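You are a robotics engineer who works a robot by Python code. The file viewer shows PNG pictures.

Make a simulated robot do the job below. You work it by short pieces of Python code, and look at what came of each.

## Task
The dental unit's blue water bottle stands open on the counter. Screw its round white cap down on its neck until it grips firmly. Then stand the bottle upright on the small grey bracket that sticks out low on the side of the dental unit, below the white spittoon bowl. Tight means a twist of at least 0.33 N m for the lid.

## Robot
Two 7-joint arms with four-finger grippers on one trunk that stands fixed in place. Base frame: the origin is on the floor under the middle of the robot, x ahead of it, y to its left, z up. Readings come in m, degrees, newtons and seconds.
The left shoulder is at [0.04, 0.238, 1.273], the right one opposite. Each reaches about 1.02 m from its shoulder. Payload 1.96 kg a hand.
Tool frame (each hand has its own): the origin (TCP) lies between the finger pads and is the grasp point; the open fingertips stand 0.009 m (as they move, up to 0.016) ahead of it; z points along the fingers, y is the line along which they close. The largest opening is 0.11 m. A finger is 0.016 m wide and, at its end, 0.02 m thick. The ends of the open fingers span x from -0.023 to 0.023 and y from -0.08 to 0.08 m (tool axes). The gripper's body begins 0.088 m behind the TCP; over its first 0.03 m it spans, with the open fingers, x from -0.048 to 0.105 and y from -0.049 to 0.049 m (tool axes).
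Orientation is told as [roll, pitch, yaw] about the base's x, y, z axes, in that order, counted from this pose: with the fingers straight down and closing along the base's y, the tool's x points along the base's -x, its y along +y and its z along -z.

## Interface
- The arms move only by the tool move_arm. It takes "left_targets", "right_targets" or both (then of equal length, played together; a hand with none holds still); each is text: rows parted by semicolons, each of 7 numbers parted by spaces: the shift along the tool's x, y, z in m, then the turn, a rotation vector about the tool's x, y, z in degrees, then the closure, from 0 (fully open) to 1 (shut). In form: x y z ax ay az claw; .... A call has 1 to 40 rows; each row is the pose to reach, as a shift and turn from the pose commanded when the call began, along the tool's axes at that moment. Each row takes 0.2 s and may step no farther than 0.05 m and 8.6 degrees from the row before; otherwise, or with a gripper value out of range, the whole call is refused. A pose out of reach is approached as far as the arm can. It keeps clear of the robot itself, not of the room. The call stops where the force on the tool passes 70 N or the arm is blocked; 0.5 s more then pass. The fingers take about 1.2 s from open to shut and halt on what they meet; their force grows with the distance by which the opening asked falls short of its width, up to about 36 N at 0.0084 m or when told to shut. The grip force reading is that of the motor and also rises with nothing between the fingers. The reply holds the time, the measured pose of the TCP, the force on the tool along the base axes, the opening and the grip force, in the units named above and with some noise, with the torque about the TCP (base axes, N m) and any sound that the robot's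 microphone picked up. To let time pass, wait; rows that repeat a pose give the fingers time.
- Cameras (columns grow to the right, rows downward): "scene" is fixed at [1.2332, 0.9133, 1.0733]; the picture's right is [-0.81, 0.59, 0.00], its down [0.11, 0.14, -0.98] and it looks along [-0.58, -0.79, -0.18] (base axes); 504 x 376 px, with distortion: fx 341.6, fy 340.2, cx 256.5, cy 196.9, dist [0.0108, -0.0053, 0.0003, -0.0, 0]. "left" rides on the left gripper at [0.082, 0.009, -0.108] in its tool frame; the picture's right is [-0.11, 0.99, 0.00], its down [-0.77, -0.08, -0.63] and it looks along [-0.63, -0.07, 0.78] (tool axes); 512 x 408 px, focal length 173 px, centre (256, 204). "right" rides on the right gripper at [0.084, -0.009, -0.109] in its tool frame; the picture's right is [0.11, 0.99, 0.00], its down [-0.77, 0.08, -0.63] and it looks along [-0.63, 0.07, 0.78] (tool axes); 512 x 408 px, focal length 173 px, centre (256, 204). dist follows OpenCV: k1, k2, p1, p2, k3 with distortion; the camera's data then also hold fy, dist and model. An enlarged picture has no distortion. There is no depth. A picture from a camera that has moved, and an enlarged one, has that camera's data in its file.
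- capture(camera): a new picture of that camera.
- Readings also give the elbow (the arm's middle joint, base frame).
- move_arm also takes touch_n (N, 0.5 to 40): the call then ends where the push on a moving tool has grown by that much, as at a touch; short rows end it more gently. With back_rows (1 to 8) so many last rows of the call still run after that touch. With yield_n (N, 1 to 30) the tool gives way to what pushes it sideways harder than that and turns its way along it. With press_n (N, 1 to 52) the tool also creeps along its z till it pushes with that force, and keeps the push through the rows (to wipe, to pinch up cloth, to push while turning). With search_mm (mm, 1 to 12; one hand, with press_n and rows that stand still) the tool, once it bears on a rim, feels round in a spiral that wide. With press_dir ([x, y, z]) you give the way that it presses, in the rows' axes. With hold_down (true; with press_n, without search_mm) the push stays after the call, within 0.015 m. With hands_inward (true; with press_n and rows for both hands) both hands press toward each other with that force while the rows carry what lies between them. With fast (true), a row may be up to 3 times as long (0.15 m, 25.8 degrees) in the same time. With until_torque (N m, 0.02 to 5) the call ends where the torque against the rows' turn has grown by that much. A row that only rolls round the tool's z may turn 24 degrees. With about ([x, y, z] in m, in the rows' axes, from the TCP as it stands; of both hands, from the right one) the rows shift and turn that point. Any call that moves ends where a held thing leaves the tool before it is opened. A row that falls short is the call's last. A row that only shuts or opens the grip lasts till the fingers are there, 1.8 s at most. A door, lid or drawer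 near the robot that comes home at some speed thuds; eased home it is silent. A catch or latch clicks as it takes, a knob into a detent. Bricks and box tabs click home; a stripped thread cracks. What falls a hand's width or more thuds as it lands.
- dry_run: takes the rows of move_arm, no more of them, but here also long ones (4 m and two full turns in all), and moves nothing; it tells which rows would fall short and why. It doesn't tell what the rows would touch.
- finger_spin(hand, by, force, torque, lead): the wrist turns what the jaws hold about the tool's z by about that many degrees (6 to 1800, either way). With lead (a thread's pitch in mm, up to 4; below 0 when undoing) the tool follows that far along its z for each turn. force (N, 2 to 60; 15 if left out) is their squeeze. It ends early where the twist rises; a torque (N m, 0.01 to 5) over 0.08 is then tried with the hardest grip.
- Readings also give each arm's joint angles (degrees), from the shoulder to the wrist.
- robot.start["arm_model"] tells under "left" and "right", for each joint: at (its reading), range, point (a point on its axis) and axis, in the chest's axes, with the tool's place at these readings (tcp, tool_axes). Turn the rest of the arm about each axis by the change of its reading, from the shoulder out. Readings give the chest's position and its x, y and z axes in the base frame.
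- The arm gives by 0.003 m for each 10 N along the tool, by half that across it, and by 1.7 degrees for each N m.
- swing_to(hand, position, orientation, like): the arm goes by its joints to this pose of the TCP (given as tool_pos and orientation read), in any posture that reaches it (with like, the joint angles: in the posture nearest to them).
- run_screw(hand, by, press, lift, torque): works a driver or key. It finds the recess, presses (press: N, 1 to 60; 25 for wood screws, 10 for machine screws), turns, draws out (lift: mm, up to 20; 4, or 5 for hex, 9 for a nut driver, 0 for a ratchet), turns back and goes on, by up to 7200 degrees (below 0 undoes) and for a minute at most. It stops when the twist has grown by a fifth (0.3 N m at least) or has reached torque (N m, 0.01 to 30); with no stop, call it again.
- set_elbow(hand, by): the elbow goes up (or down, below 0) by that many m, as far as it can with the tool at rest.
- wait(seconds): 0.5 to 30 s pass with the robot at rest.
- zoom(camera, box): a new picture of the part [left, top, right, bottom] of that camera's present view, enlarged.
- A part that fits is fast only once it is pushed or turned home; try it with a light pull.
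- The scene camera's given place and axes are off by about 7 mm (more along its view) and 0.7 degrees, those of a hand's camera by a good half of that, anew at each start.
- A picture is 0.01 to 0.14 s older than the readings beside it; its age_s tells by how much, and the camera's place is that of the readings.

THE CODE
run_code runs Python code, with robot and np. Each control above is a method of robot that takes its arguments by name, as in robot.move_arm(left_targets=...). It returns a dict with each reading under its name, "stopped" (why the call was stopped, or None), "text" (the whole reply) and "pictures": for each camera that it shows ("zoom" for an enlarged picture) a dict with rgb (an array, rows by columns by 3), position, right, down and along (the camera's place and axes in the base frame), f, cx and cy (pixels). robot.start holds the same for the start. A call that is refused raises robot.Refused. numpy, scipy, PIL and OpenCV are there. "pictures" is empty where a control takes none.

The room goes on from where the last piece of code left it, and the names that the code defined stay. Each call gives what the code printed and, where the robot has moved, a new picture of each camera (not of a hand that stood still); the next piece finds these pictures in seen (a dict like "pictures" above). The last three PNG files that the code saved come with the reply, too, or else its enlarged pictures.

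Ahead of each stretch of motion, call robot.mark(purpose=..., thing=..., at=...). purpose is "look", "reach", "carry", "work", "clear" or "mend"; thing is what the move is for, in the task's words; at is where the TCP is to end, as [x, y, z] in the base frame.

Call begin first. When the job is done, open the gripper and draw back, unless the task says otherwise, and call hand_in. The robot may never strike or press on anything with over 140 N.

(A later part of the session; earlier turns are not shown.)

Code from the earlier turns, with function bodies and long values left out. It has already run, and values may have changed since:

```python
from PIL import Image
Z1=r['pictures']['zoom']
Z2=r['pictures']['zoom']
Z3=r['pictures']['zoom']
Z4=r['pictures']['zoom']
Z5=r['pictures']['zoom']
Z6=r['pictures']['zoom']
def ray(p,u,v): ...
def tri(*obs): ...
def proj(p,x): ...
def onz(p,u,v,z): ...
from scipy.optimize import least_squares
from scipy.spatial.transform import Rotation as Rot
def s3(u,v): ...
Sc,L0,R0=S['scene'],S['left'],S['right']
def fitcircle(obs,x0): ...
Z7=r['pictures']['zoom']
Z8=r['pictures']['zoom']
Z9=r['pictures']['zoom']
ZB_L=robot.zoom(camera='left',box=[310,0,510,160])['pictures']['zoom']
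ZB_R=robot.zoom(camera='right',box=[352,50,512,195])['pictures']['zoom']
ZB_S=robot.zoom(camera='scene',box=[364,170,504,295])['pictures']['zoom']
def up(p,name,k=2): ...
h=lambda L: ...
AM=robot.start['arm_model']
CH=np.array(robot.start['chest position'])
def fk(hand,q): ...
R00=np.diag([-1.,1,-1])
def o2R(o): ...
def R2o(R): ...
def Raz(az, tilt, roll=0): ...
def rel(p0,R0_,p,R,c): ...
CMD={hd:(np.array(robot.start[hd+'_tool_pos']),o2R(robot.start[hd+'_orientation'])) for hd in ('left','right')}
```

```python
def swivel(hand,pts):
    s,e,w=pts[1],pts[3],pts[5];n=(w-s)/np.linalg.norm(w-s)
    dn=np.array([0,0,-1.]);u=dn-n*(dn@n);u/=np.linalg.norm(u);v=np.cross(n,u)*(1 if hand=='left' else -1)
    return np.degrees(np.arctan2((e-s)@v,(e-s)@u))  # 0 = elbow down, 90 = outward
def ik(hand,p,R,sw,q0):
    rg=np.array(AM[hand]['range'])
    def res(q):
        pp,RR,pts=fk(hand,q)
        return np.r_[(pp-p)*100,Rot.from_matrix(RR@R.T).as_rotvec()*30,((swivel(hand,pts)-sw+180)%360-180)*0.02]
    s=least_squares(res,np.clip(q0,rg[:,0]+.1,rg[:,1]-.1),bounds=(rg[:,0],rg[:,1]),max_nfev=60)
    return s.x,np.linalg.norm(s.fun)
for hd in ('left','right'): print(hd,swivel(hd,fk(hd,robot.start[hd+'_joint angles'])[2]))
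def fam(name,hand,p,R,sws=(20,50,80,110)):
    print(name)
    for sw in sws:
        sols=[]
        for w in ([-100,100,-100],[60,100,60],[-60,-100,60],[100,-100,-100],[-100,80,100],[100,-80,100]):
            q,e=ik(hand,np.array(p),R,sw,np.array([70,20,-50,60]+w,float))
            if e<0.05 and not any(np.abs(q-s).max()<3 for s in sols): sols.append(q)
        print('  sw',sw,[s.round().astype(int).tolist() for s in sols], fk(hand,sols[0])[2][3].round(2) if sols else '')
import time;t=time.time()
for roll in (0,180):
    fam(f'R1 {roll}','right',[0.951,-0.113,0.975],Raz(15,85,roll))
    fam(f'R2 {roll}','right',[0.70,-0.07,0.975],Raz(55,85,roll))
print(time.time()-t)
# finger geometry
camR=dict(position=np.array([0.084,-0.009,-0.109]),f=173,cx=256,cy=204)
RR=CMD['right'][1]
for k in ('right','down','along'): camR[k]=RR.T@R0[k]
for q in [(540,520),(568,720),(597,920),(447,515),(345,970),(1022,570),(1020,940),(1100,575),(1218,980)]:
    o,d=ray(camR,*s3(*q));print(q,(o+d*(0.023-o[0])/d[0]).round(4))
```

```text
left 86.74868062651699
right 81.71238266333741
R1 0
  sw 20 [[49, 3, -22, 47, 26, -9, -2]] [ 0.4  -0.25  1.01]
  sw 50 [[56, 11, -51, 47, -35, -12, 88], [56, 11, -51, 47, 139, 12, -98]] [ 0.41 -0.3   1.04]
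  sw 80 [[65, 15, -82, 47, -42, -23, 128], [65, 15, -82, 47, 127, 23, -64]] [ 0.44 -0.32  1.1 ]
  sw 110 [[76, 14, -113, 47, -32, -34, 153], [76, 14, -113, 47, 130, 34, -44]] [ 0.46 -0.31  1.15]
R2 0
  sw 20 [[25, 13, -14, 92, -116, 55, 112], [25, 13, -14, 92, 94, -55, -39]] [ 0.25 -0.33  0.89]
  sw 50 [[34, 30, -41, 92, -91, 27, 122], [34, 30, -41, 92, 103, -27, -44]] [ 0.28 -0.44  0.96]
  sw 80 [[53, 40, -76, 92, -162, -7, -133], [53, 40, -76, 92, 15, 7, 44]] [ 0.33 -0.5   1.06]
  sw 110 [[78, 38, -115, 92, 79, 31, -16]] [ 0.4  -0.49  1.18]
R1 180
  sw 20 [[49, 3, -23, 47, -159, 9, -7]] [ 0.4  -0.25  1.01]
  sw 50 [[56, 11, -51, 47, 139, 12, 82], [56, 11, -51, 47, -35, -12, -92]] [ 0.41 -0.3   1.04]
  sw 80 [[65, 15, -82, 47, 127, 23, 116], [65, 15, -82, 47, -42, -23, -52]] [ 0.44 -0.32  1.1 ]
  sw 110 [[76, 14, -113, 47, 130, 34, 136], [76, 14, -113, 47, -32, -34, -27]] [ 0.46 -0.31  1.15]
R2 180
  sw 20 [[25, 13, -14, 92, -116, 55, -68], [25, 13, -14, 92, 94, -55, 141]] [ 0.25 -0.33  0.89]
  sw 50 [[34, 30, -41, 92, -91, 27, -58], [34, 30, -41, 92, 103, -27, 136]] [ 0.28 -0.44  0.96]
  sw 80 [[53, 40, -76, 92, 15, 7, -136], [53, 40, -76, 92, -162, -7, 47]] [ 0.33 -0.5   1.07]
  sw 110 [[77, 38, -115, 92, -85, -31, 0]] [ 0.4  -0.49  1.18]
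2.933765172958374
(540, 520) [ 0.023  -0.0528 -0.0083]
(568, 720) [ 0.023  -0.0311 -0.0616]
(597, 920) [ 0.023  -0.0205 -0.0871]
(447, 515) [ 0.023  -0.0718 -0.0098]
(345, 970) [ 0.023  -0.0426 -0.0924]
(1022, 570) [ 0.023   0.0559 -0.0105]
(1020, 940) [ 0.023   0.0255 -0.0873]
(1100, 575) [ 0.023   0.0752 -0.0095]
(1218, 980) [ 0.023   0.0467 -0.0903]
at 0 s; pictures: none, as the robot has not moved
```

```python
for roll in (0,180):
    fam(f'L1 {roll}','left',[0.895,0.104,0.88],Raz(-9,32,roll),(20,50,80))
    fam(f'L2 {roll}','left',[0.71,-0.07,1.08],Raz(-25,32,roll),(20,50,80))
    fam(f'L3 {roll}','left',[0.70,-0.07,1.065],Raz(-25,0,roll),(20,50,80))
    fam(f'L4 {roll}','left',[0.70,-0.07,0.975],Raz(-30,78,roll),(20,50,80))
    fam(f'Lmid {roll}','left',[0.52,0.2,0.85],Raz(45,78,roll),(-40,-10,20,50,80))
    fam(f'L5 {roll}','left',[0.315,0.384,0.565],Raz(110,78,roll),(-70,-40,-10,20,50,80,110,140,170))
```

```text
L1 0
  sw 20 [[61, -3, -24, 34, 36, -72, 27]] [0.44 0.2  1.09]
  sw 50 [[66, 3, -53, 34, 57, -67, 36]] [0.45 0.24 1.11]
  sw 80 [[73, 6, -82, 34, -133, 58, -170], [73, 6, -82, 34, 78, -58, 41]] [0.46 0.25 1.15]
L2 0
  sw 20 [[55, -8, -30, 88, 148, 134, 146], [55, -8, -30, 88, 68, -134, 65]] [0.41 0.16 1.05]
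  sw 50 [[67, 5, -54, 88, 79, -116, 74]] [0.45 0.25 1.12]
  sw 80 [[84, 12, -81, 88, -148, 92, -157], [84, 12, -81, 88, 86, -92, 78]] [0.48 0.3  1.23]
L3 0
  sw 20 [] 
  sw 50 [[76, -6, -54, 55, 112, -144, 82]] [0.47 0.16 1.19]
  sw 80 [[87, -1, -80, 55, 123, -119, 71], [87, -1, -80, 55, -138, 119, 171]] [0.48 0.19 1.26]
L4 0
  sw 20 [[27, 3, -36, 99, 15, -48, 28]] [0.26 0.24 0.89]
  sw 50 [[42, 17, -61, 99, 4, -50, 67]] [0.34 0.34 0.96]
  sw 80 [[62, 22, -91, 99, -2, -57, 103]] [0.41 0.37 1.08]
Lmid 0
  sw -40 [] 
  sw -10 [[-3, -7, -24, 106, -54, -85, 93]] [0.05 0.17 0.83]
  sw 20 [[9, 11, -46, 106, -24, -120, 117]] [0.13 0.3  0.84]
  sw 50 [[27, 21, -72, 106, 28, -164, 166]] [0.24 0.37 0.9 ]
  sw 80 [] 
L5 0
  sw -70 [[18, -22, 59, 46, -99, -92, 163]] [0.18 0.1  0.88]
  sw -40 [[10, -15, 28, 46, -64, -108, 165]] [0.15 0.14 0.85]
  sw -10 [] 
  sw 20 [[11, 5, -29, 46, 19, -148, -161]] [0.15 0.26 0.84]
  sw 50 [] 
  sw 80 [[28, 15, -89, 46, 94, -158, -125]] [0.24 0.32 0.89]
  sw 110 [[38, 13, -120, 46, 109, -139, -130]] [0.29 0.31 0.92]
  sw 140 [[45, 6, -147, 46, -139, 120, -39], [45, 6, -147, 46, 123, -120, -138]] [0.33 0.27 0.94]
  sw 170 [] 
L1 180
  sw 20 [[61, -3, -24, 34, 36, -72, -153]] [0.44 0.2  1.09]
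  sw 50 [[66, 3, -53, 34, -160, 67, -1], [66, 3, -53, 34, 57, -67, -144]] [0.45 0.24 1.11]
  sw 80 [[73, 6, -82, 34, -133, 58, 10], [73, 6, -82, 34, 78, -58, -139]] [0.46 0.25 1.15]
L2 180
  sw 20 [[55, -8, -30, 88, 148, 134, -34], [55, -8, -30, 88, 68, -134, -115]] [0.41 0.16 1.05]
  sw 50 [[67, 5, -54, 88, 79, -116, -106]] [0.45 0.25 1.12]
  sw 80 [[84, 12, -81, 88, -148, 92, 23], [84, 12, -81, 88, 86, -92, -102]] [0.48 0.3  1.23]
L3 180
  sw 20 [] 
  sw 50 [[76, -6, -54, 55, 112, -144, -98]] [0.47 0.16 1.19]
  sw 80 [[87, -1, -80, 55, -138, 119, -9], [87, -1, -80, 55, 123, -119, -109]] [0.48 0.19 1.26]
L4 180
  sw 20 [[27, 3, -36, 99, 15, -48, -152]] [0.26 0.24 0.89]
  sw 50 [[42, 17, -61, 99, 158, 50, 40], [42, 17, -61, 99, 4, -50, -113]] [0.34 0.34 0.96]
  sw 80 [[62, 22, -91, 99, 148, 57, 73], [62, 22, -91, 99, -2, -57, -77]] [0.41 0.37 1.08]
Lmid 180
  sw -40 [] 
  sw -10 [[-3, -7, -24, 106, -54, -85, -87], [-3, -7, -24, 106, 77, 85, 44]] [0.05 0.17 0.83]
  sw 20 [[9, 11, -46, 106, -24, -120, -63], [9, 11, -46, 106, 74, 120, 36]] [0.13 0.29 0.84]
  sw 50 [[27, 21, -72, 106, 28, -164, -14], [27, 21, -72, 106, 60, 164, 18]] [0.24 0.37 0.9 ]
  sw 80 [] 
L5 180
  sw -70 [[18, -22, 59, 46, 26, 92, 108], [18, -22, 59, 46, -99, -92, -17]] [0.18 0.1  0.88]
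  sw -40 [[11, -15, 28, 46, 47, 108, 96], [10, -15, 28, 46, -64, -108, -15]] [0.15 0.14 0.85]
  sw -10 [[8, -5, -1, 46, 63, 128, 86], [8, -5, -1, 46, -26, -128, -3]] [0.13 0.2  0.84]
  sw 20 [[11, 5, -29, 46, 78, 148, 79], [11, 5, -29, 46, 19, -148, 19]] [0.15 0.26 0.84]
  sw 50 [] 
  sw 80 [[28, 15, -89, 46, 136, 158, 97], [28, 15, -89, 46, 94, -158, 55]] [0.24 0.32 0.89]
  sw 110 [[38, 13, -120, 46, 109, -139, 50]] [0.29 0.31 0.92]
  sw 140 [[45, 6, -147, 46, 123, -120, 42], [45, 6, -147, 46, -139, 120, 140]] [0.33 0.27 0.94]
  sw 170 []
at 0 s; pictures: none, as the robot has not moved
```

```python
print('pipe check',2*proj(ZB_S,[0.2187,0.3731,0.95]))
def ease(n,a=0.25):
    t=np.linspace(0,1,2001);v=np.minimum(1,np.minimum(t,1-t)/a);v=np.sin(v*np.pi/2)
    s=np.cumsum(v);s=(s-s[0])/(s[-1]-s[0]);return np.interp(np.arange(1,n+1)/n,t,s)
def bez(P,s):
    P=[np.array(p,float) for p in P]
    while len(P)>1:P=[a*(1-s)+b*s for a,b in zip(P[:-1],P[1:])]
    return P[0]
def path(P,n,a=0.25):
    # control points: x y z az tilt roll claw
    out=[]
    for s in ease(n,a):
        v=bez(P,s);out.append((v[:3],Raz(*v[3:6]),float(np.clip(v[6],0,1))))
    return out
def rows(hand,ps): return ';'.join(rel(*CMD[hand],p,R,c) for p,R,c in ps)
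def steps(hand,ps):
    p0,R0_=CMD[hand];m=[0,0]
    for p,R,c in ps:
        m[0]=max(m[0],np.linalg.norm(p-p0));m[1]=max(m[1],np.degrees(Rot.from_matrix(R0_.T@R).magnitude()));p0,R0_=p,R
    return np.round(m,3)
def jac(hand,q):
    p,R,_=fk(hand,q);J=np.zeros((6,7))
    for i in range(7):
        d=np.zeros(7);d[i]=0.01;p2,R2,_=fk(hand,q+d)
        J[:,i]=np.r_[p2-p,Rot.from_matrix(R2@R.T).as_rotvec()]/np.radians(0.01)
    return p,R,J
def sim(hand,q,ps,every=4,show=True):
    q=np.array(q,float);Q=[]
    for i,(p,R,c) in enumerate(ps):
        for k in range(6):
            pp,RR,J=jac(hand,q);e=np.r_[p-pp,Rot.from_matrix(R@RR.T).as_rotvec()]
            q=q+np.degrees(J.T@np.linalg.solve(J@J.T+1e-5*np.eye(6),e))
        Q.append(q)
        if show and (i%every==every-1 or i==len(ps)-1):
            pts=fk(hand,q)[2];print(i,q.round().astype(int),'tcp',p.round(3),'wrist',pts[5].round(2),'elbow',pts[3].round(2),'sw',round(swivel(hand,pts)))
    return Q
B=np.array([0.951,-0.1135,0.97]);RG=Raz(28,85,180);pr=B-0.10*RG[:,2]
r0=[*CMD['right'][0],4.7,0,0,0];l0=[*CMD['left'][0],4.8,0,0,0]
PR=path([r0,[0.60,-0.21,1.17,12,25,85,0],[0.74,-0.225,1.0,22,62,160,0],[*pr,28,85,180,0]],36,0.2)
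PL=path([l0,[0.60,0.18,1.2,0,8,-70,0.1],[0.82,0.125,1.05,-6,25,-140,0.25],[0.893,0.105,0.935,-9,32,-180,0.32]],36,0.2)
print(steps('right',PR),steps('left',PL))
QR=sim('right',robot.start['right_joint angles'],PR);QL=sim('left',robot.start['left_joint angles'],PL)
print(robot.dry_run(left_targets=rows('left',PL),right_targets=rows('right',PR))['text'])
PR2=path([[*pr,28,85,180,0],[*B,28,85,180,0]],4)+path([[*B,28,85,180,0],[0.69,-0.085,0.97,58,85,180,0]],8)
sim('right',QR[-1],PR2,2)
print(robot.dry_run(right_targets=rows('right',PR[1::2]+PR2))['text'])
```

```text
pipe check [429.17567547  36.49439024]
[0.02  7.619] [0.022 6.339]
3 [ 103   35  -72  120 -121  134 -133] tcp [ 0.457 -0.137  1.247] wrist [ 0.44 -0.14  1.47] elbow [ 0.41 -0.47  1.37] sw 81
7 [  96   39  -71  121 -135  130 -111] tcp [ 0.517 -0.162  1.208] wrist [ 0.46 -0.17  1.43] elbow [ 0.4  -0.49  1.32] sw 78
11 [  84   42  -65  121 -149  122  -87] tcp [ 0.578 -0.182  1.163] wrist [ 0.48 -0.2   1.37] elbow [ 0.39 -0.51  1.25] sw 73
15 [  68   42  -56  119 -161  110  -65] tcp [ 0.636 -0.195  1.116] wrist [ 0.5  -0.23  1.3 ] elbow [ 0.37 -0.52  1.16] sw 65
19 [  51   38  -43  114 -169   94  -47] tcp [ 0.692 -0.2    1.072] wrist [ 0.53 -0.25  1.22] elbow [ 0.34 -0.5   1.07] sw 55
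23 [  39   30  -30  105 -169   74  -36] tcp [ 0.745 -0.197  1.033] wrist [ 0.56 -0.27  1.14] elbow [ 0.31 -0.45  0.99] sw 42
27 [  34   20  -20   92 -160   53  -32] tcp [ 0.797 -0.187  1.002] wrist [ 0.6  -0.28  1.07] elbow [ 0.3  -0.38  0.94] sw 29
31 [  35   14  -17   78 -140   35  -38] tcp [ 0.843 -0.17   0.983] wrist [ 0.64 -0.27  1.02] elbow [ 0.31 -0.34  0.94] sw 23
35 [  37   13  -19   71 -125   28  -46] tcp [ 0.863 -0.16   0.979] wrist [ 0.66 -0.27  1.  ] elbow [ 0.33 -0.33  0.95] sw 24
3 [ 112   44  -82  123 -109  124 -126] tcp [0.433 0.194 1.247] wrist [0.43 0.19 1.48] elbow [0.35 0.52 1.4 ] sw 88
7 [ 107   41  -85  116 -118  122 -107] tcp [0.507 0.185 1.219] wrist [0.49 0.18 1.45] elbow [0.38 0.5  1.38] sw 88
11 [ 101   37  -84  107 -127  118  -87] tcp [0.584 0.173 1.183] wrist [0.55 0.17 1.41] elbow [0.4  0.48 1.35] sw 87
15 [  94   33  -82   97 -136  114  -67] tcp [0.659 0.159 1.14 ] wrist [0.6  0.16 1.36] elbow [0.43 0.45 1.3 ] sw 84
19 [  86   28  -78   86 -144  108  -49] tcp [0.728 0.145 1.094] wrist [0.66 0.15 1.31] elbow [0.44 0.42 1.25] sw 79
23 [  79   22  -72   75 -151  100  -32] tcp [0.79  0.131 1.046] wrist [0.7  0.14 1.26] elbow [0.45 0.38 1.2 ] sw 73
27 [  73   16  -65   62 -156   91  -17] tcp [0.842 0.118 0.998] wrist [0.74 0.13 1.2 ] elbow [0.46 0.33 1.16] sw 65
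31 [  69   10  -58   49 -159   80   -4] tcp [0.88  0.108 0.954] wrist [0.76 0.13 1.15] elbow [0.46 0.28 1.13] sw 57
35 [  68    7  -55   43 -160   75    0] tcp [0.893 0.105 0.935] wrist [0.77 0.12 1.13] elbow [0.46 0.26 1.13] sw 53
right hand would fall short: row 25 (row 25: joint 5 at its end (1 is at the shoulder); short by 0.012 m and 4.0 degrees; another posture of the arm reaches the last pose)
1 [  44   10  -22   57 -111   23  -58] tcp [ 0.907 -0.137  0.974] wrist [ 0.71 -0.24  0.99] elbow [ 0.37 -0.3   0.98] sw 24
3 [ 52   4 -17  38 -91  24 -86] tcp [ 0.951 -0.114  0.97 ] wrist [ 0.75 -0.22  0.99] elbow [ 0.41 -0.26  1.03] sw 17
5 [ 46  10 -25  55 -98  26 -69] tcp [ 0.9   -0.108  0.97 ] wrist [ 0.71 -0.23  0.99] elbow [ 0.37 -0.31  0.99] sw 27
7 [  38   18  -29   72 -100   31  -64] tcp [ 0.82  -0.099  0.97 ] wrist [ 0.65 -0.25  0.99] elbow [ 0.33 -0.36  0.96] sw 34
9 [ 32  23 -30  84 -97  37 -65] tcp [ 0.741 -0.091  0.97 ] wrist [ 0.6  -0.27  0.99] elbow [ 0.29 -0.4   0.94] sw 39
11 [ 29  26 -30  91 -94  41 -68] tcp [ 0.69  -0.085  0.97 ] wrist [ 0.57 -0.28  0.99] elbow [ 0.26 -0.42  0.93] sw 41
right hand would fall short: row 13 (row 13: joint 5 at its end (1 is at the shoulder); short by 0.022 m and 8.0 degrees; another posture of the arm reaches the last pose)
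at 0 s; pictures: scene
```

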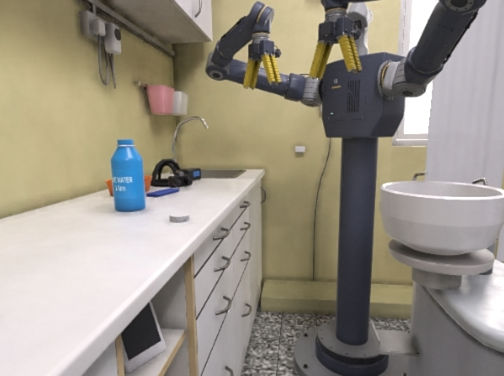

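```python
def vline(obs):
    A=[];b=[]
    for p,u,v in obs:
        o,d=ray(p,u,v);n=np.array([-d[1],d[0]]);n/=np.linalg.norm(n);A.append(n);b.append(n@o[:2])
    x=np.linalg.lstsq(np.array(A),np.array(b),rcond=None)[0];return x.round(4),(np.array(A)@x-b).round(4)
print('pipe',vline([(ZB_S,385/2,58/2),(ZB_L,35/2,80/2),(ZB_L,140/2,3/2),(ZB_R,568/2,15/2),(ZB_R,800/2,5/2)]))
RG=Raz(40,82,180);pr=B-0.10*RG[:,2]
PR=path([r0,[0.60,-0.20,1.17,32,20,100,0],[0.76,-0.25,1.02,45,58,165,0],[*pr,40,82,180,0]],34,0.2)
PL=path([l0,[0.60,0.18,1.2,0,8,-70,0.1],[0.82,0.125,1.05,-6,25,-140,0.25],[0.893,0.105,0.935,-9,32,-180,0.32]],34,0.2)
print(steps('right',PR),steps('left',PL))
QR=sim('right',robot.start['right_joint angles'],PR)
print(robot.dry_run(left_targets=rows('left',PL),right_targets=rows('right',PR))['text'])
PR2=path([[*pr,40,82,180,0],[*B,32,82,180,0]],4)+path([[*B,32,82,180,0],[0.69,-0.085,0.97,65,82,180,0]],8)
sim('right',QR[-1],PR2,2)
print(robot.dry_run(right_targets=rows('right',PR[1::2]+PR2))['text'])
```

```text
pipe (array([0.2261, 0.3548]), array([ 0.0002, -0.0013,  0.0006, -0.0005,  0.0012]))
[0.021 7.341] [0.023 6.699]
3 [ 103   35  -72  119 -121  133 -133] tcp [ 0.46  -0.137  1.246] wrist [ 0.45 -0.14  1.47] elbow [ 0.41 -0.47  1.37] sw 81
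7 [  94   39  -70  118 -133  128 -112] tcp [ 0.526 -0.164  1.205] wrist [ 0.48 -0.18  1.43] elbow [ 0.4  -0.5   1.31] sw 77
11 [  80   43  -61  116 -143  117  -92] tcp [ 0.593 -0.187  1.159] wrist [ 0.51 -0.23  1.37] elbow [ 0.38 -0.52  1.23] sw 69
15 [  63   42  -47  111 -148  102  -74] tcp [ 0.658 -0.203  1.113] wrist [ 0.54 -0.28  1.3 ] elbow [ 0.36 -0.52  1.14] sw 60
19 [  49   37  -33  102 -147   86  -63] tcp [ 0.719 -0.212  1.07 ] wrist [ 0.58 -0.32  1.22] elbow [ 0.33 -0.49  1.06] sw 48
23 [  42   28  -22   90 -140   71  -60] tcp [ 0.777 -0.211  1.032] wrist [ 0.63 -0.34  1.14] elbow [ 0.33 -0.43  1.  ] sw 36
27 [  40   18  -13   75 -129   60  -65] tcp [ 0.831 -0.198  1.002] wrist [ 0.67 -0.34  1.07] elbow [ 0.34 -0.37  0.97] sw 23
31 [  42   11   -7   62 -118   53  -75] tcp [ 0.87  -0.18   0.986] wrist [ 0.7  -0.33  1.02] elbow [ 0.36 -0.32  0.97] sw 14
33 [  43   10   -6   60 -117   52  -77] tcp [ 0.875 -0.177  0.984] wrist [ 0.7  -0.32  1.02] elbow [ 0.36 -0.31  0.98] sw 12
every row is in reach
1 [  47    5   -5   50 -117   45  -79] tcp [ 0.913 -0.145  0.977] wrist [ 0.73 -0.28  1.01] elbow [ 0.39 -0.28  1.  ] sw 7
3 [  54    0   -1   36 -113   37  -88] tcp [ 0.951 -0.114  0.97 ] wrist [ 0.76 -0.23  1.  ] elbow [ 0.42 -0.24  1.04] sw 1
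5 [  46    3   -6   52 -118   45  -79] tcp [ 0.9   -0.108  0.97 ] wrist [ 0.72 -0.25  1.  ] elbow [ 0.38 -0.26  0.99] sw 7
7 [  37    8  -10   69 -118   56  -76] tcp [ 0.82  -0.099  0.97 ] wrist [ 0.67 -0.27  1.  ] elbow [ 0.33 -0.3   0.94] sw 14
9 [  31   13  -12   81 -114   64  -77] tcp [ 0.741 -0.091  0.97 ] wrist [ 0.62 -0.28  1.  ] elbow [ 0.29 -0.33  0.92] sw 19
11 [  28   16  -13   87 -111   69  -79] tcp [ 0.69  -0.085  0.97 ] wrist [ 0.59 -0.29  1.  ] elbow [ 0.27 -0.35  0.91] sw 22
every row is in reach
at 0 s; pictures: scene
```

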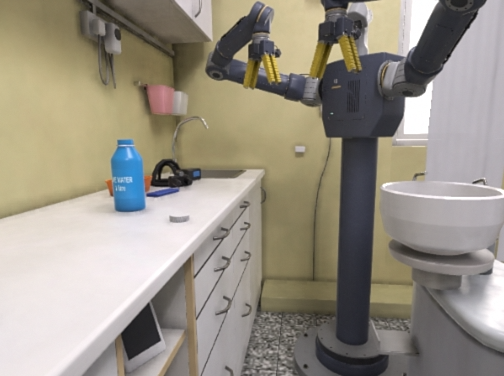

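```python
LOG=[]
def go(left=None,right=None,**kw):
    a={}
    if left:a['left_targets']=rows('left',left)
    if right:a['right_targets']=rows('right',right)
    r=robot.move_arm(**a,**kw)
    for hd,ps in (('left',left),('right',right)):
        if ps:
            if r['stopped'] or kw.get('press_n') or kw.get('yield_n'): CMD[hd]=(np.array(r[hd+'_tool_pos']),o2R(r[hd+'_orientation']))
            else: CMD[hd]=(np.array(ps[-1][0]),ps[-1][1])
    LOG.append(r);print(r['text']);return r
robot.mark(purpose='reach',thing='blue water bottle (right hand) and its round white cap (left hand)',at=pr.round(3).tolist())
r=go(left=PL,right=PR)
for hd in CMD: print(hd,CMD[hd][0],R2o(CMD[hd][1]),swivel(hd,fk(hd,r[hd+'_joint angles'])[2]))
```

```text
time: 7.2
left_tool_pos: [0.8915, 0.1048, 0.9332]
left_orientation: [0.2, 32.0, 171.3]
left_contact_force: [0.0, 0.2, -0.4]
left_torque: [0.03, 0.02, 0.02]
left_opening: 0.0745
left_finger_force: 2.2
left_joint angles: [73.6, 9.4, -74.1, 43.1, -143.1, 67.8, 9.0]
left_elbow: [0.465, 0.2803, 1.1565]
right_tool_pos: [0.8742, -0.1795, 0.9849]
right_orientation: [2.3, 81.9, -137.7]
right_contact_force: [0.4, 0.2, -0.7]
right_torque: [-0.01, 0.02, -0.01]
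right_opening: 0.11
right_finger_force: 0.1
right_joint angles: [42.6, 10.5, -5.9, 60.1, -116.7, 52.3, -77.6]
right_elbow: [0.3593, -0.3131, 0.975]
left joints allow a turn about the tool's z of: [190.0, -170.0]
right joints allow a turn about the tool's z of: [280.0, -100.0]
chest position: [-0.0002, -0.0009, 1.2734]
chest axes: [[1.0, 0.0001, 0.0], [-0.0001, 1.0, -0.0001], [0.0, 0.0001, 1.0]]
left [0.893 0.105 0.935] [  0.  32. 171.] 72.40519020002267
right [ 0.87514106 -0.1771532   0.98391731] [ 3.81666562e-14  8.20000000e+01 -1.40000000e+02] 12.555520114205486
at 7 s; pictures: scene, right, left
```

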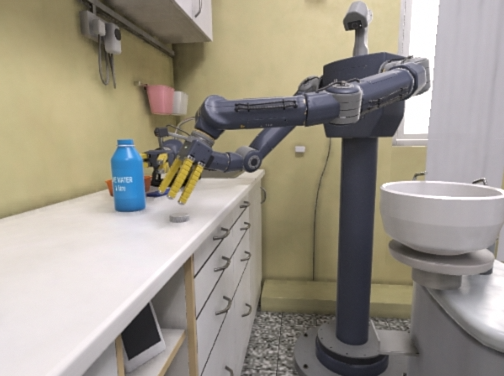

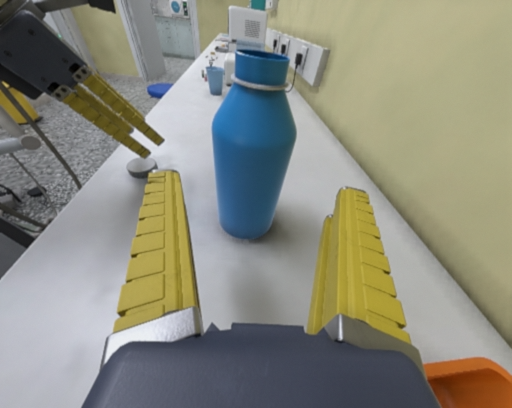

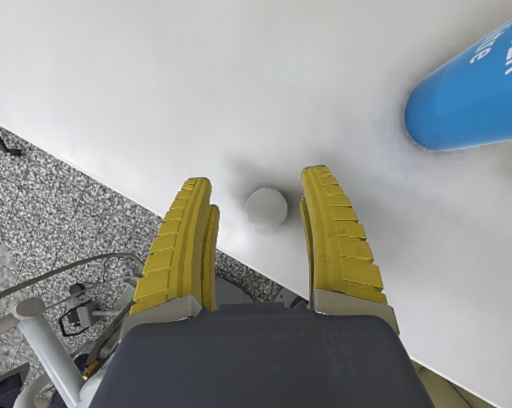

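```python
V1=dict(seen)
A1=robot.zoom(camera='left',box=[216,168,316,248])['pictures']['zoom']
A2=robot.zoom(camera='scene',box=[140,165,224,228])['pictures']['zoom']
A3=robot.zoom(camera='right',box=[95,115,185,187])['pictures']['zoom']
up(A1,'a.png');up(A2,'b.png');up(A3,'c.png')
for z in (A1,A2,A3): print({a:b for a,b in z.items() if a!='rgb'})
```

```text
{'position': array([0.9038, 0.0942, 1.0677]), 'right': array([-0.2439, -0.9684, -0.0526]), 'down': array([-0.9635,  0.2358,  0.1263]), 'along': array([-0.1099,  0.0815, -0.9906]), 'f': 882.2, 'cx': 205.0, 'cy': 183.6, 'age_s': 0.034}
{'position': array([1.2332, 0.9133, 1.0733]), 'right': array([-0.8076,  0.5898,  0.    ]), 'down': array([ 0.1055,  0.1444, -0.9839]), 'along': array([-0.5803, -0.7945, -0.1788]), 'f': 2031.2, 'cx': 694.4, 'cy': 190.6, 'age_s': 0.043}
{'position': array([ 0.7944, -0.2352,  1.0823]), 'right': array([ 0.6523, -0.7496,  0.1126]), 'down': array([-0.5029, -0.5392, -0.6755]), 'along': array([ 0.567 ,  0.384 , -0.7287]), 'f': 980.2, 'cx': 913.3, 'cy': 504.3, 'age_s': 0.022}
at 7 s; pictures: a.png, b.png, c.png
```

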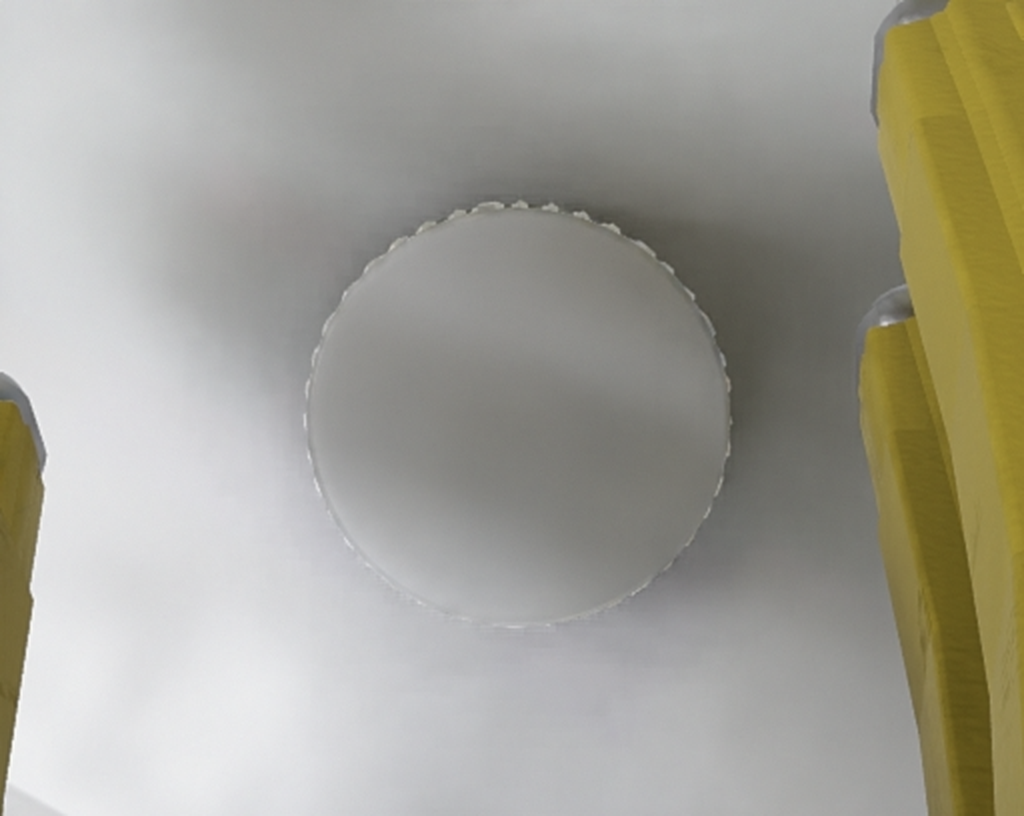

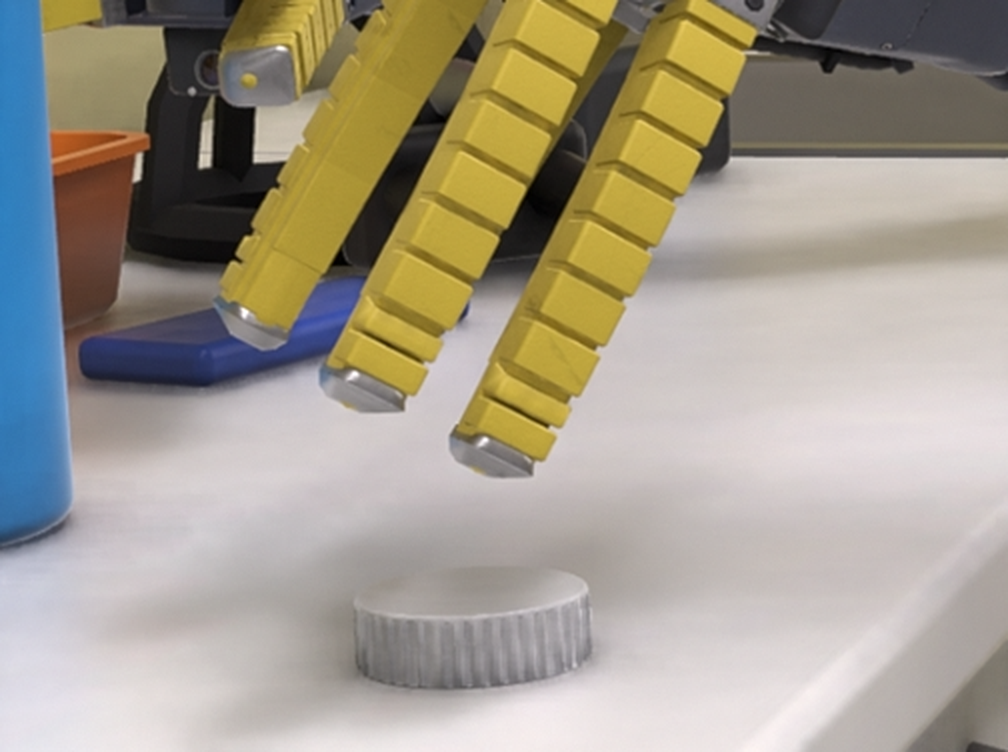

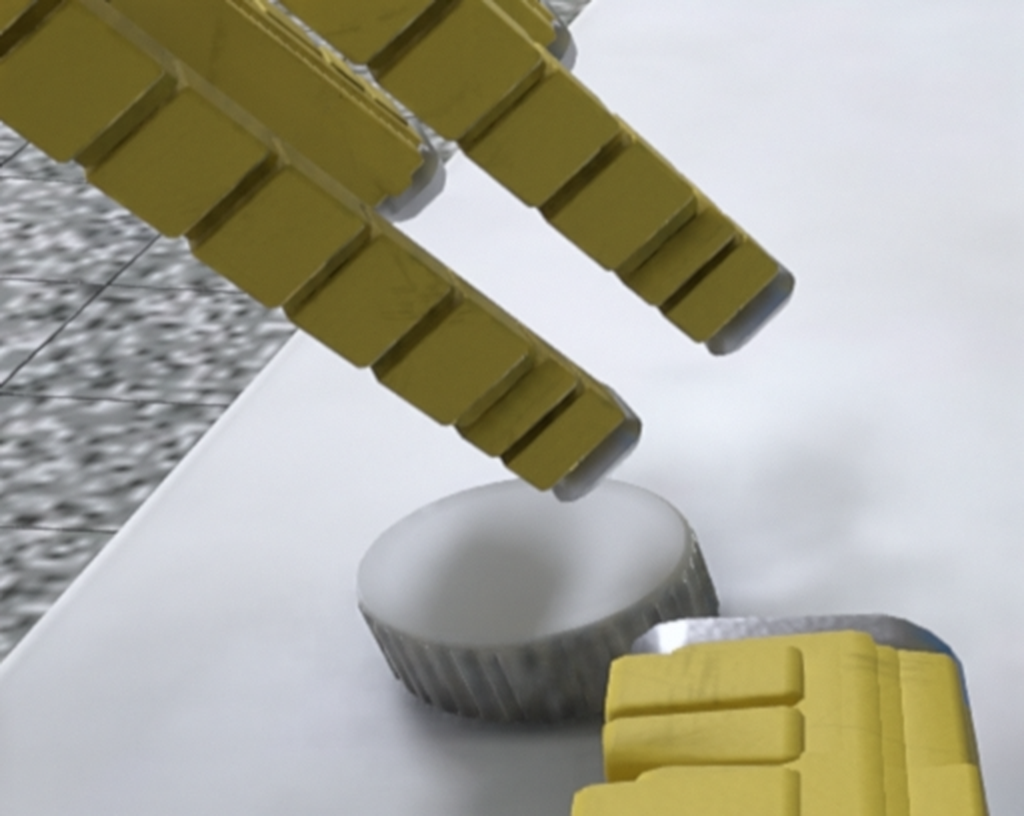

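```python
A4=robot.zoom(camera='right',box=[125,40,385,247])['pictures']['zoom']
A5=robot.zoom(camera='scene',box=[75,135,185,217])['pictures']['zoom']
A6=robot.zoom(camera='scene',box=[140,85,300,205])['pictures']['zoom']
up(A4,'a.png');up(A5,'b.png');up(A6,'c.png')
```

```text
at 7 s; pictures: a.png, b.png, c.png
```

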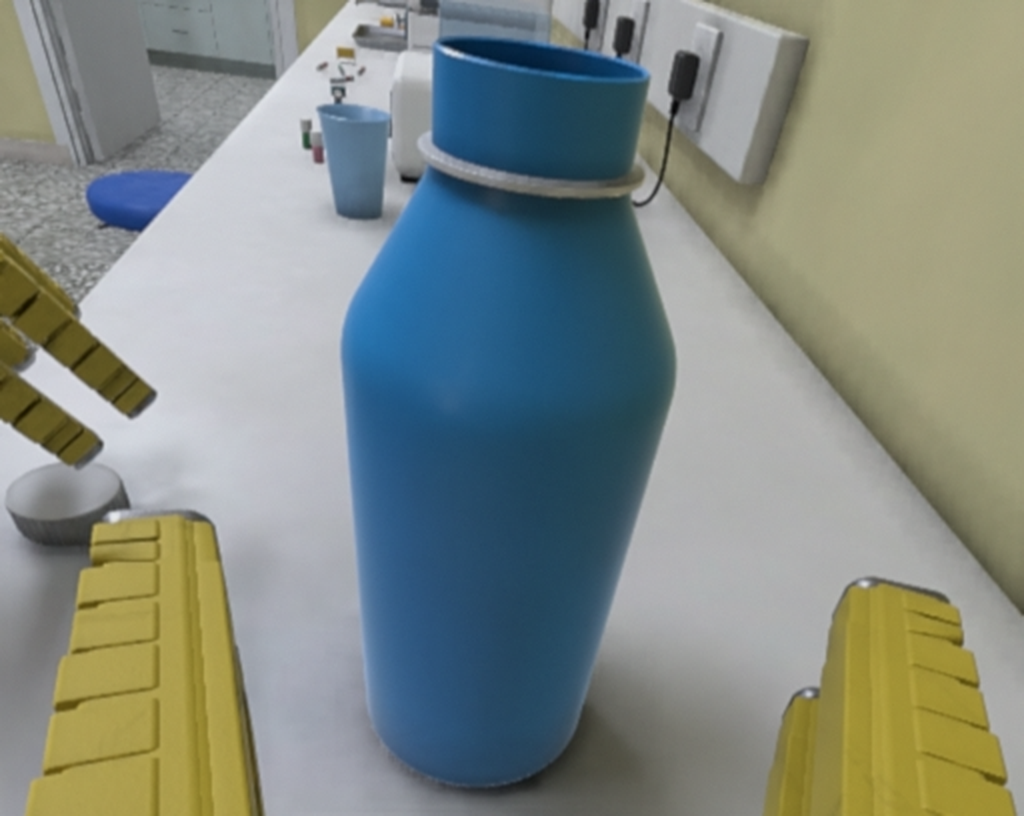

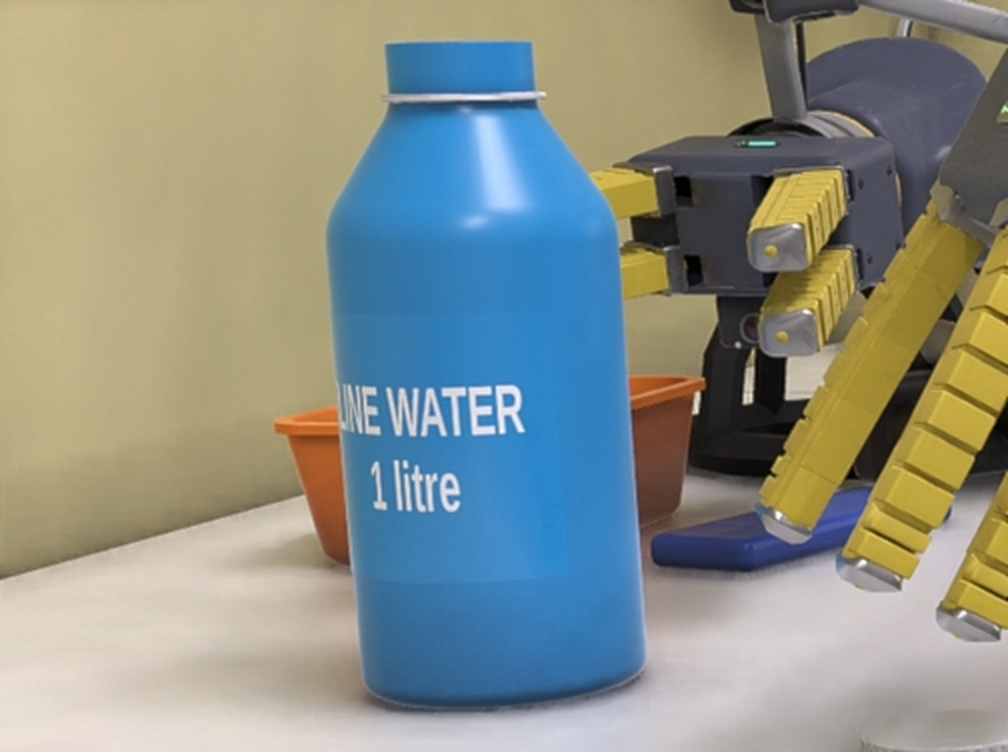

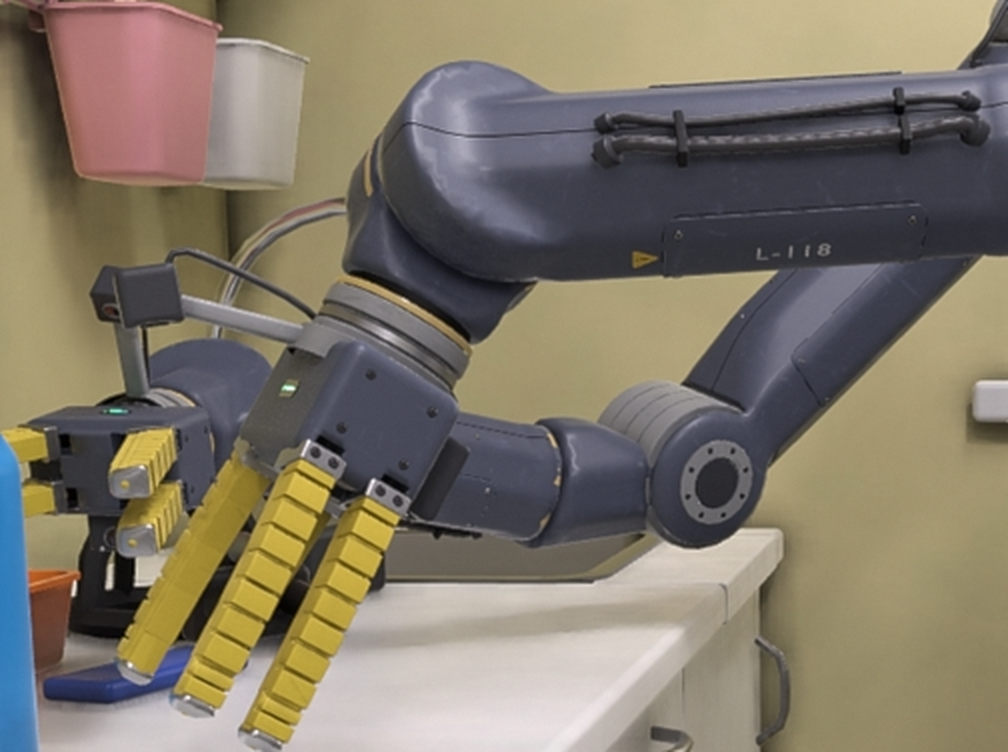

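```python
CAMOF={}
def tag(name,*ps):
    for p in ps:p['cam']=name
tag('scene',Z1,Z4,Z7,Z9,ZB_S,A2,A5,A6,Sc);tag('right',Z2,Z3,Z8,ZB_R,A3,A4,R0,V1['right']);tag('left',Z5,Z6,ZB_L,A1,L0,V1['left'])
OFF={k:np.zeros(6) for k in ('scene','left','right')}
def cor(p,off=None):
    o=(off or OFF)[p['cam']];M=np.c_[p['right'],p['down'],p['along']]
    U,_,Vt=np.linalg.svd(M);M=U@Vt
    M2=M@Rot.from_rotvec(np.radians(o[3:])).as_matrix()
    q={k:p[k] for k in ('f','cx','cy')};q['fy']=p.get('fy',p['f'])
    q.update(position=p['position']+M@o[:3]/1000,right=M2[:,0],down=M2[:,1],along=M2[:,2]);return q
def circres(p,c,r,pts,nrm=(0,0,1)):
    # Sampson distance in px from the projected circle
    n=np.array(nrm,float);n/=np.linalg.norm(n);e1=np.cross([0,1,0],n);e1/=np.linalg.norm(e1);e2=np.cross(n,e1)
    K=np.array([[p['f'],0,p['cx']],[0,p.get('fy',p['f']),p['cy']],[0,0,1]]);M=np.array([p['right'],p['down'],p['along']])
    H=K@M@np.c_[e1*r,e2*r,np.array(c)-p['position']];Hi=np.linalg.inv(H);C=Hi.T@np.diag([1,1,-1.])@Hi
    X=np.c_[np.array(pts),np.ones(len(pts))];G=X@C
    return (G*X).sum(1)/(2*np.linalg.norm(G[:,:2],axis=1))
def tp(r,hd): return np.array(r[hd+'_tool_pos']),o2R(r[hd+'_orientation'])
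PTS=[[(Z4,345,264),(Z3,263,237),(Z5,338,203)],[(Z4,288,155),(Z3,241,125),(Z5,251,68)],[(Z4,150,203),(Z3,167,312),(Z5,234,335)],[(Z4,110,99),(Z3,139,207),(Z5,138,213)],[(ZB_S,458/2,18/2),(ZB_L,437/2,115/2)]]
CIR=[[(A1,h([(308,420),(520,208),(728,415),(518,624),(368,270),(668,270),(668,563),(370,563)])),(A2,h([(355,600),(588,584),(470,617),(480,567)])),(A3,h([(359,585),(692,540),(480,646),(520,480),(600,620),(420,508),(400,632),(650,492)])),(Z2,[(349.5,145),(398.5,145),(374,130.5),(374,161)]),(Z6,[(203,210),(277,214),(240,188),(240,236.5)])],
     [(A4,h([(434,47),(648,76),(540,42),(540,78),(480,37),(600,85)])),(Z8,[(139,301),(287,306),(213,267),(213,342),(160,278),(265,332)])]]
r1=LOG[0]
def ba(x,show=False):
    off={k:x[6*i:6*i+6] for i,k in enumerate(('scene','left','right'))};res=[]
    res+=list(off['scene']/[5,5,9,.5,.5,.5])+list(off['left']/[2.5,2.5,3.5,.3,.3,.3])+list(off['right']/[2.5,2.5,3.5,.3,.3,.3])
    j=18;w=lambda p,X:1/(0.7+p['f']*0.001+0.0003*p['f']/np.linalg.norm(X-p['position']))
    for ob in PTS:
        X=x[j:j+3];j+=3
        for p,u,v in ob:res+=list((proj(cor(p,off),X)-[u,v])*w(p,X))
    cs=[]
    for ob in CIR:
        c=x[j:j+4];j+=4;cs.append(c)
        for p,pts in ob:res+=list(circres(cor(p,off),c[:3],c[3],pts)*w(p,c[:3]))
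    res+=list((proj(cor(A5,off),cs[1][:3])-[459/2,42/2])*w(A5,cs[1][:3]))
    yo,zo,yl,zl=x[j:j+4];res+=[(yo-.069)/.002,(zo-.007)/.0015,(yl-.046)/.003,(zl-.015)/.001]
    tips=[(A5,769/2,251/2,r1,'right',[.015,-yo,zo]),(A5,781/2,336/2,r1,'right',[-.015,-yo,zo]),(A2,354/2,408/2,r1,'left',[.015,-yl,zl]),(A2,479/2,472/2,r1,'left',[-.015,-yl,zl])]
    for p,u,v,rr,hd,loc in tips:
        P,R=tp(rr,hd);X=P+R@loc;e=(proj(cor(p,off),X)-[u,v]);res+=list(e*w(p,X))
        if show:print('tip',e.round(1))
    return np.array(res)
x0=np.r_[np.zeros(18),np.concatenate([tri(*ob)[0] for ob in PTS]),[0.885,0.106,0.87,0.024],[0.951,-0.113,1.062,0.022],[.069,.007,.046,.015]]
s=least_squares(ba,x0,x_scale=np.r_[np.ones(18),np.full(len(x0)-18,1e-3)]);x=s.x;ba(x,True)
np.set_printoptions(suppress=True,linewidth=150)
print(s.cost,len(s.fun),np.abs(s.fun).max());print(x[:18].reshape(3,6).round(2));print(x[18:33].reshape(-1,3).round(4));print(x[33:].reshape(-1,4).round(4))
sd=np.sqrt(np.diag(np.linalg.inv(s.jac.T@s.jac)));print(sd[33:41].round(4))
OFF={k:x[6*i:6*i+6] for i,k in enumerate(('scene','left','right'))}
CAP=x[33:37].copy();NECK=x[37:41].copy()
# heights
def zon(p,u,v,c,r):
    o,d=ray(cor(p),u,v);D=np.linalg.norm(c[:2]-o[:2])-r;return o[2]+d[2]*D/np.linalg.norm(d[:2])
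print('cap bottom',zon(A2,474/2,687/2,CAP,CAP[3]),'cap top front',zon(A2,472/2,617/2,CAP,CAP[3]),'bottle bottom',zon(A5,505/2,708/2,NECK,0.041),'ring',zon(A5,462/2,94/2,NECK,0.024),'shoulder',zon(A5,472/2,225/2,NECK,0))
def rad(p,u,v,c):
    o,d=ray(cor(p),u,v);n=np.array([-d[1],d[0]]);return (n/np.linalg.norm(n))@(c[:2]-o[:2])
print([round(rad(p,u/2,v/2,NECK),4) for p,u,v in [(A5,333,320),(A5,625,320),(A5,387,65),(A5,533,65),(A4,350,480),(A4,648,480),(A4,365,680),(A4,592,680)]])
```

```text
tip [ 0.3 -1.9]
tip [-0.3 -1.3]
tip [-0.9 -0.8]
tip [ 1.2 -0.1]
14.091042597217792 100 2.3960871781068214
[[ 3.64  1.29  3.43  0.37  0.38  0.56]
 [-0.41 -1.64 -8.39 -0.14 -0.27  0.1 ]
 [-1.52 -3.85 -2.91  0.32 -0.29 -0.14]]
[[0.3068 0.4629 0.4408]
 [0.2264 0.3801 0.4406]
 [0.3903 0.3843 0.4726]
 [0.3086 0.2988 0.4733]
 [0.2662 0.4228 0.9673]]
[[ 0.8751  0.1006  0.8748  0.0244]
 [ 0.9342 -0.1193  1.0681  0.022 ]
 [ 0.0691  0.0073  0.0461  0.0152]]
[0.0008 0.0008 0.001  0.0002 0.0017 0.0011 0.0012 0.0004]
cap bottom 0.8602379263741555 cap top front 0.8754719065306884 bottle bottom 0.8606615713697908 ring 1.0521974319216199 shoulder 1.0103149498333253
[np.float64(-0.0438), np.float64(0.044), np.float64(-0.0221), np.float64(0.0212), np.float64(-0.0442), np.float64(0.0442), np.float64(-0.0443), np.float64(0.0452)]
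at 7 s; pictures: none, as the robot has not moved
```

```python
print(s.fun.round(1))
for z in (0.870,0.875): print('cap raw',onz(A1,259,208,z),onz(A3,527/2,560/2,z))
print('raw tri',tri((A1,259,208),(A3,527/2,558/2)),tri((A1,259,208),(A2,236,296)),tri((A1,259,208),(Z6,240,212)))
for rr in (0.0215,0.022):
    f=least_squares(lambda c:circres(A4,c,rr,CIR[1][0][1]),[0.94,-0.115,1.065],x_scale=1e-3);print('neck raw A4',f.x.round(4),f.fun.round(1))
print('neck raw tri',tri((A4,541/2,59/2),(Z8,213,304)),tri((A4,541/2,59/2),(A5,459/2,21)))
A7=robot.zoom(camera='left',box=[332,12,512,156])['pictures']['zoom'];tag('left',A7);up(A7,'a.png')
A8=robot.zoom(camera='left',box=[150,140,370,316])['pictures']['zoom'];tag('left',A8);up(A8,'b.png')
A9=robot.zoom(camera='right',box=[125,140,395,356])['pictures']['zoom'];tag('right',A9);up(A9,'c.png')
```

```text
[ 0.7  0.3  0.4  0.7  0.8  1.1 -0.2 -0.7 -2.4 -0.5 -0.9  0.3 -0.6 -1.5 -0.8  1.1 -1.  -0.5  0.3 -0.2 -0.4  0.   0.2 -0.  -0.   0.3  0.6  0.2 -0.6
 -0.  -0.3  0.   0.   0.1  0.2 -0.2 -0.3 -0.2 -0.4 -0.1  0.6 -0.2  0.1 -0.  -0.   0.  -0.2 -0.3 -0.4 -0.1 -0.2 -0.3 -0.1 -0.2  0.4  0.4 -0.5  0.6
 -0.2  0.8  0.4 -0.2 -0.5  0.2  0.4  0.1  1.2  0.3 -0.6  0.5 -0.1  0.8  0.5 -0.5 -0.1 -0.2  1.1  0.6  0.7  0.7  0.1  0.   0.2  0.1 -0.3 -0.4  0.3
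 -0.   0.   0.2  0.   0.2  0.1 -0.7 -0.1 -0.5 -0.3 -0.2  0.3 -0. ]
cap raw [0.8736 0.0999 0.87  ] [0.8761 0.0934 0.87  ]
cap raw [0.8743 0.0998 0.875 ] [0.8742 0.0857 0.875 ]
raw tri (array([0.8753, 0.0992, 0.8674]), [0.0023, 0.0023]) (array([0.879 , 0.0978, 0.87  ]), [0.0058, 0.0058]) (array([0.8743, 0.103 , 0.8715]), [0.0031, 0.0031])
neck raw A4 [ 0.8144 -0.2288  1.0824] [-5.4  2.   8.5 -9.   4.  -6.8]
neck raw A4 [ 0.8151 -0.2285  1.0823] [-5.4  2.   8.5 -9.   4.  -6.8]
neck raw tri (array([ 0.9495, -0.1128,  1.0631]), [0.0027, 0.0027]) (array([ 0.9513, -0.1094,  1.0605]), [0.0, 0.0])
at 7 s; pictures: a.png, b.png, c.png
```

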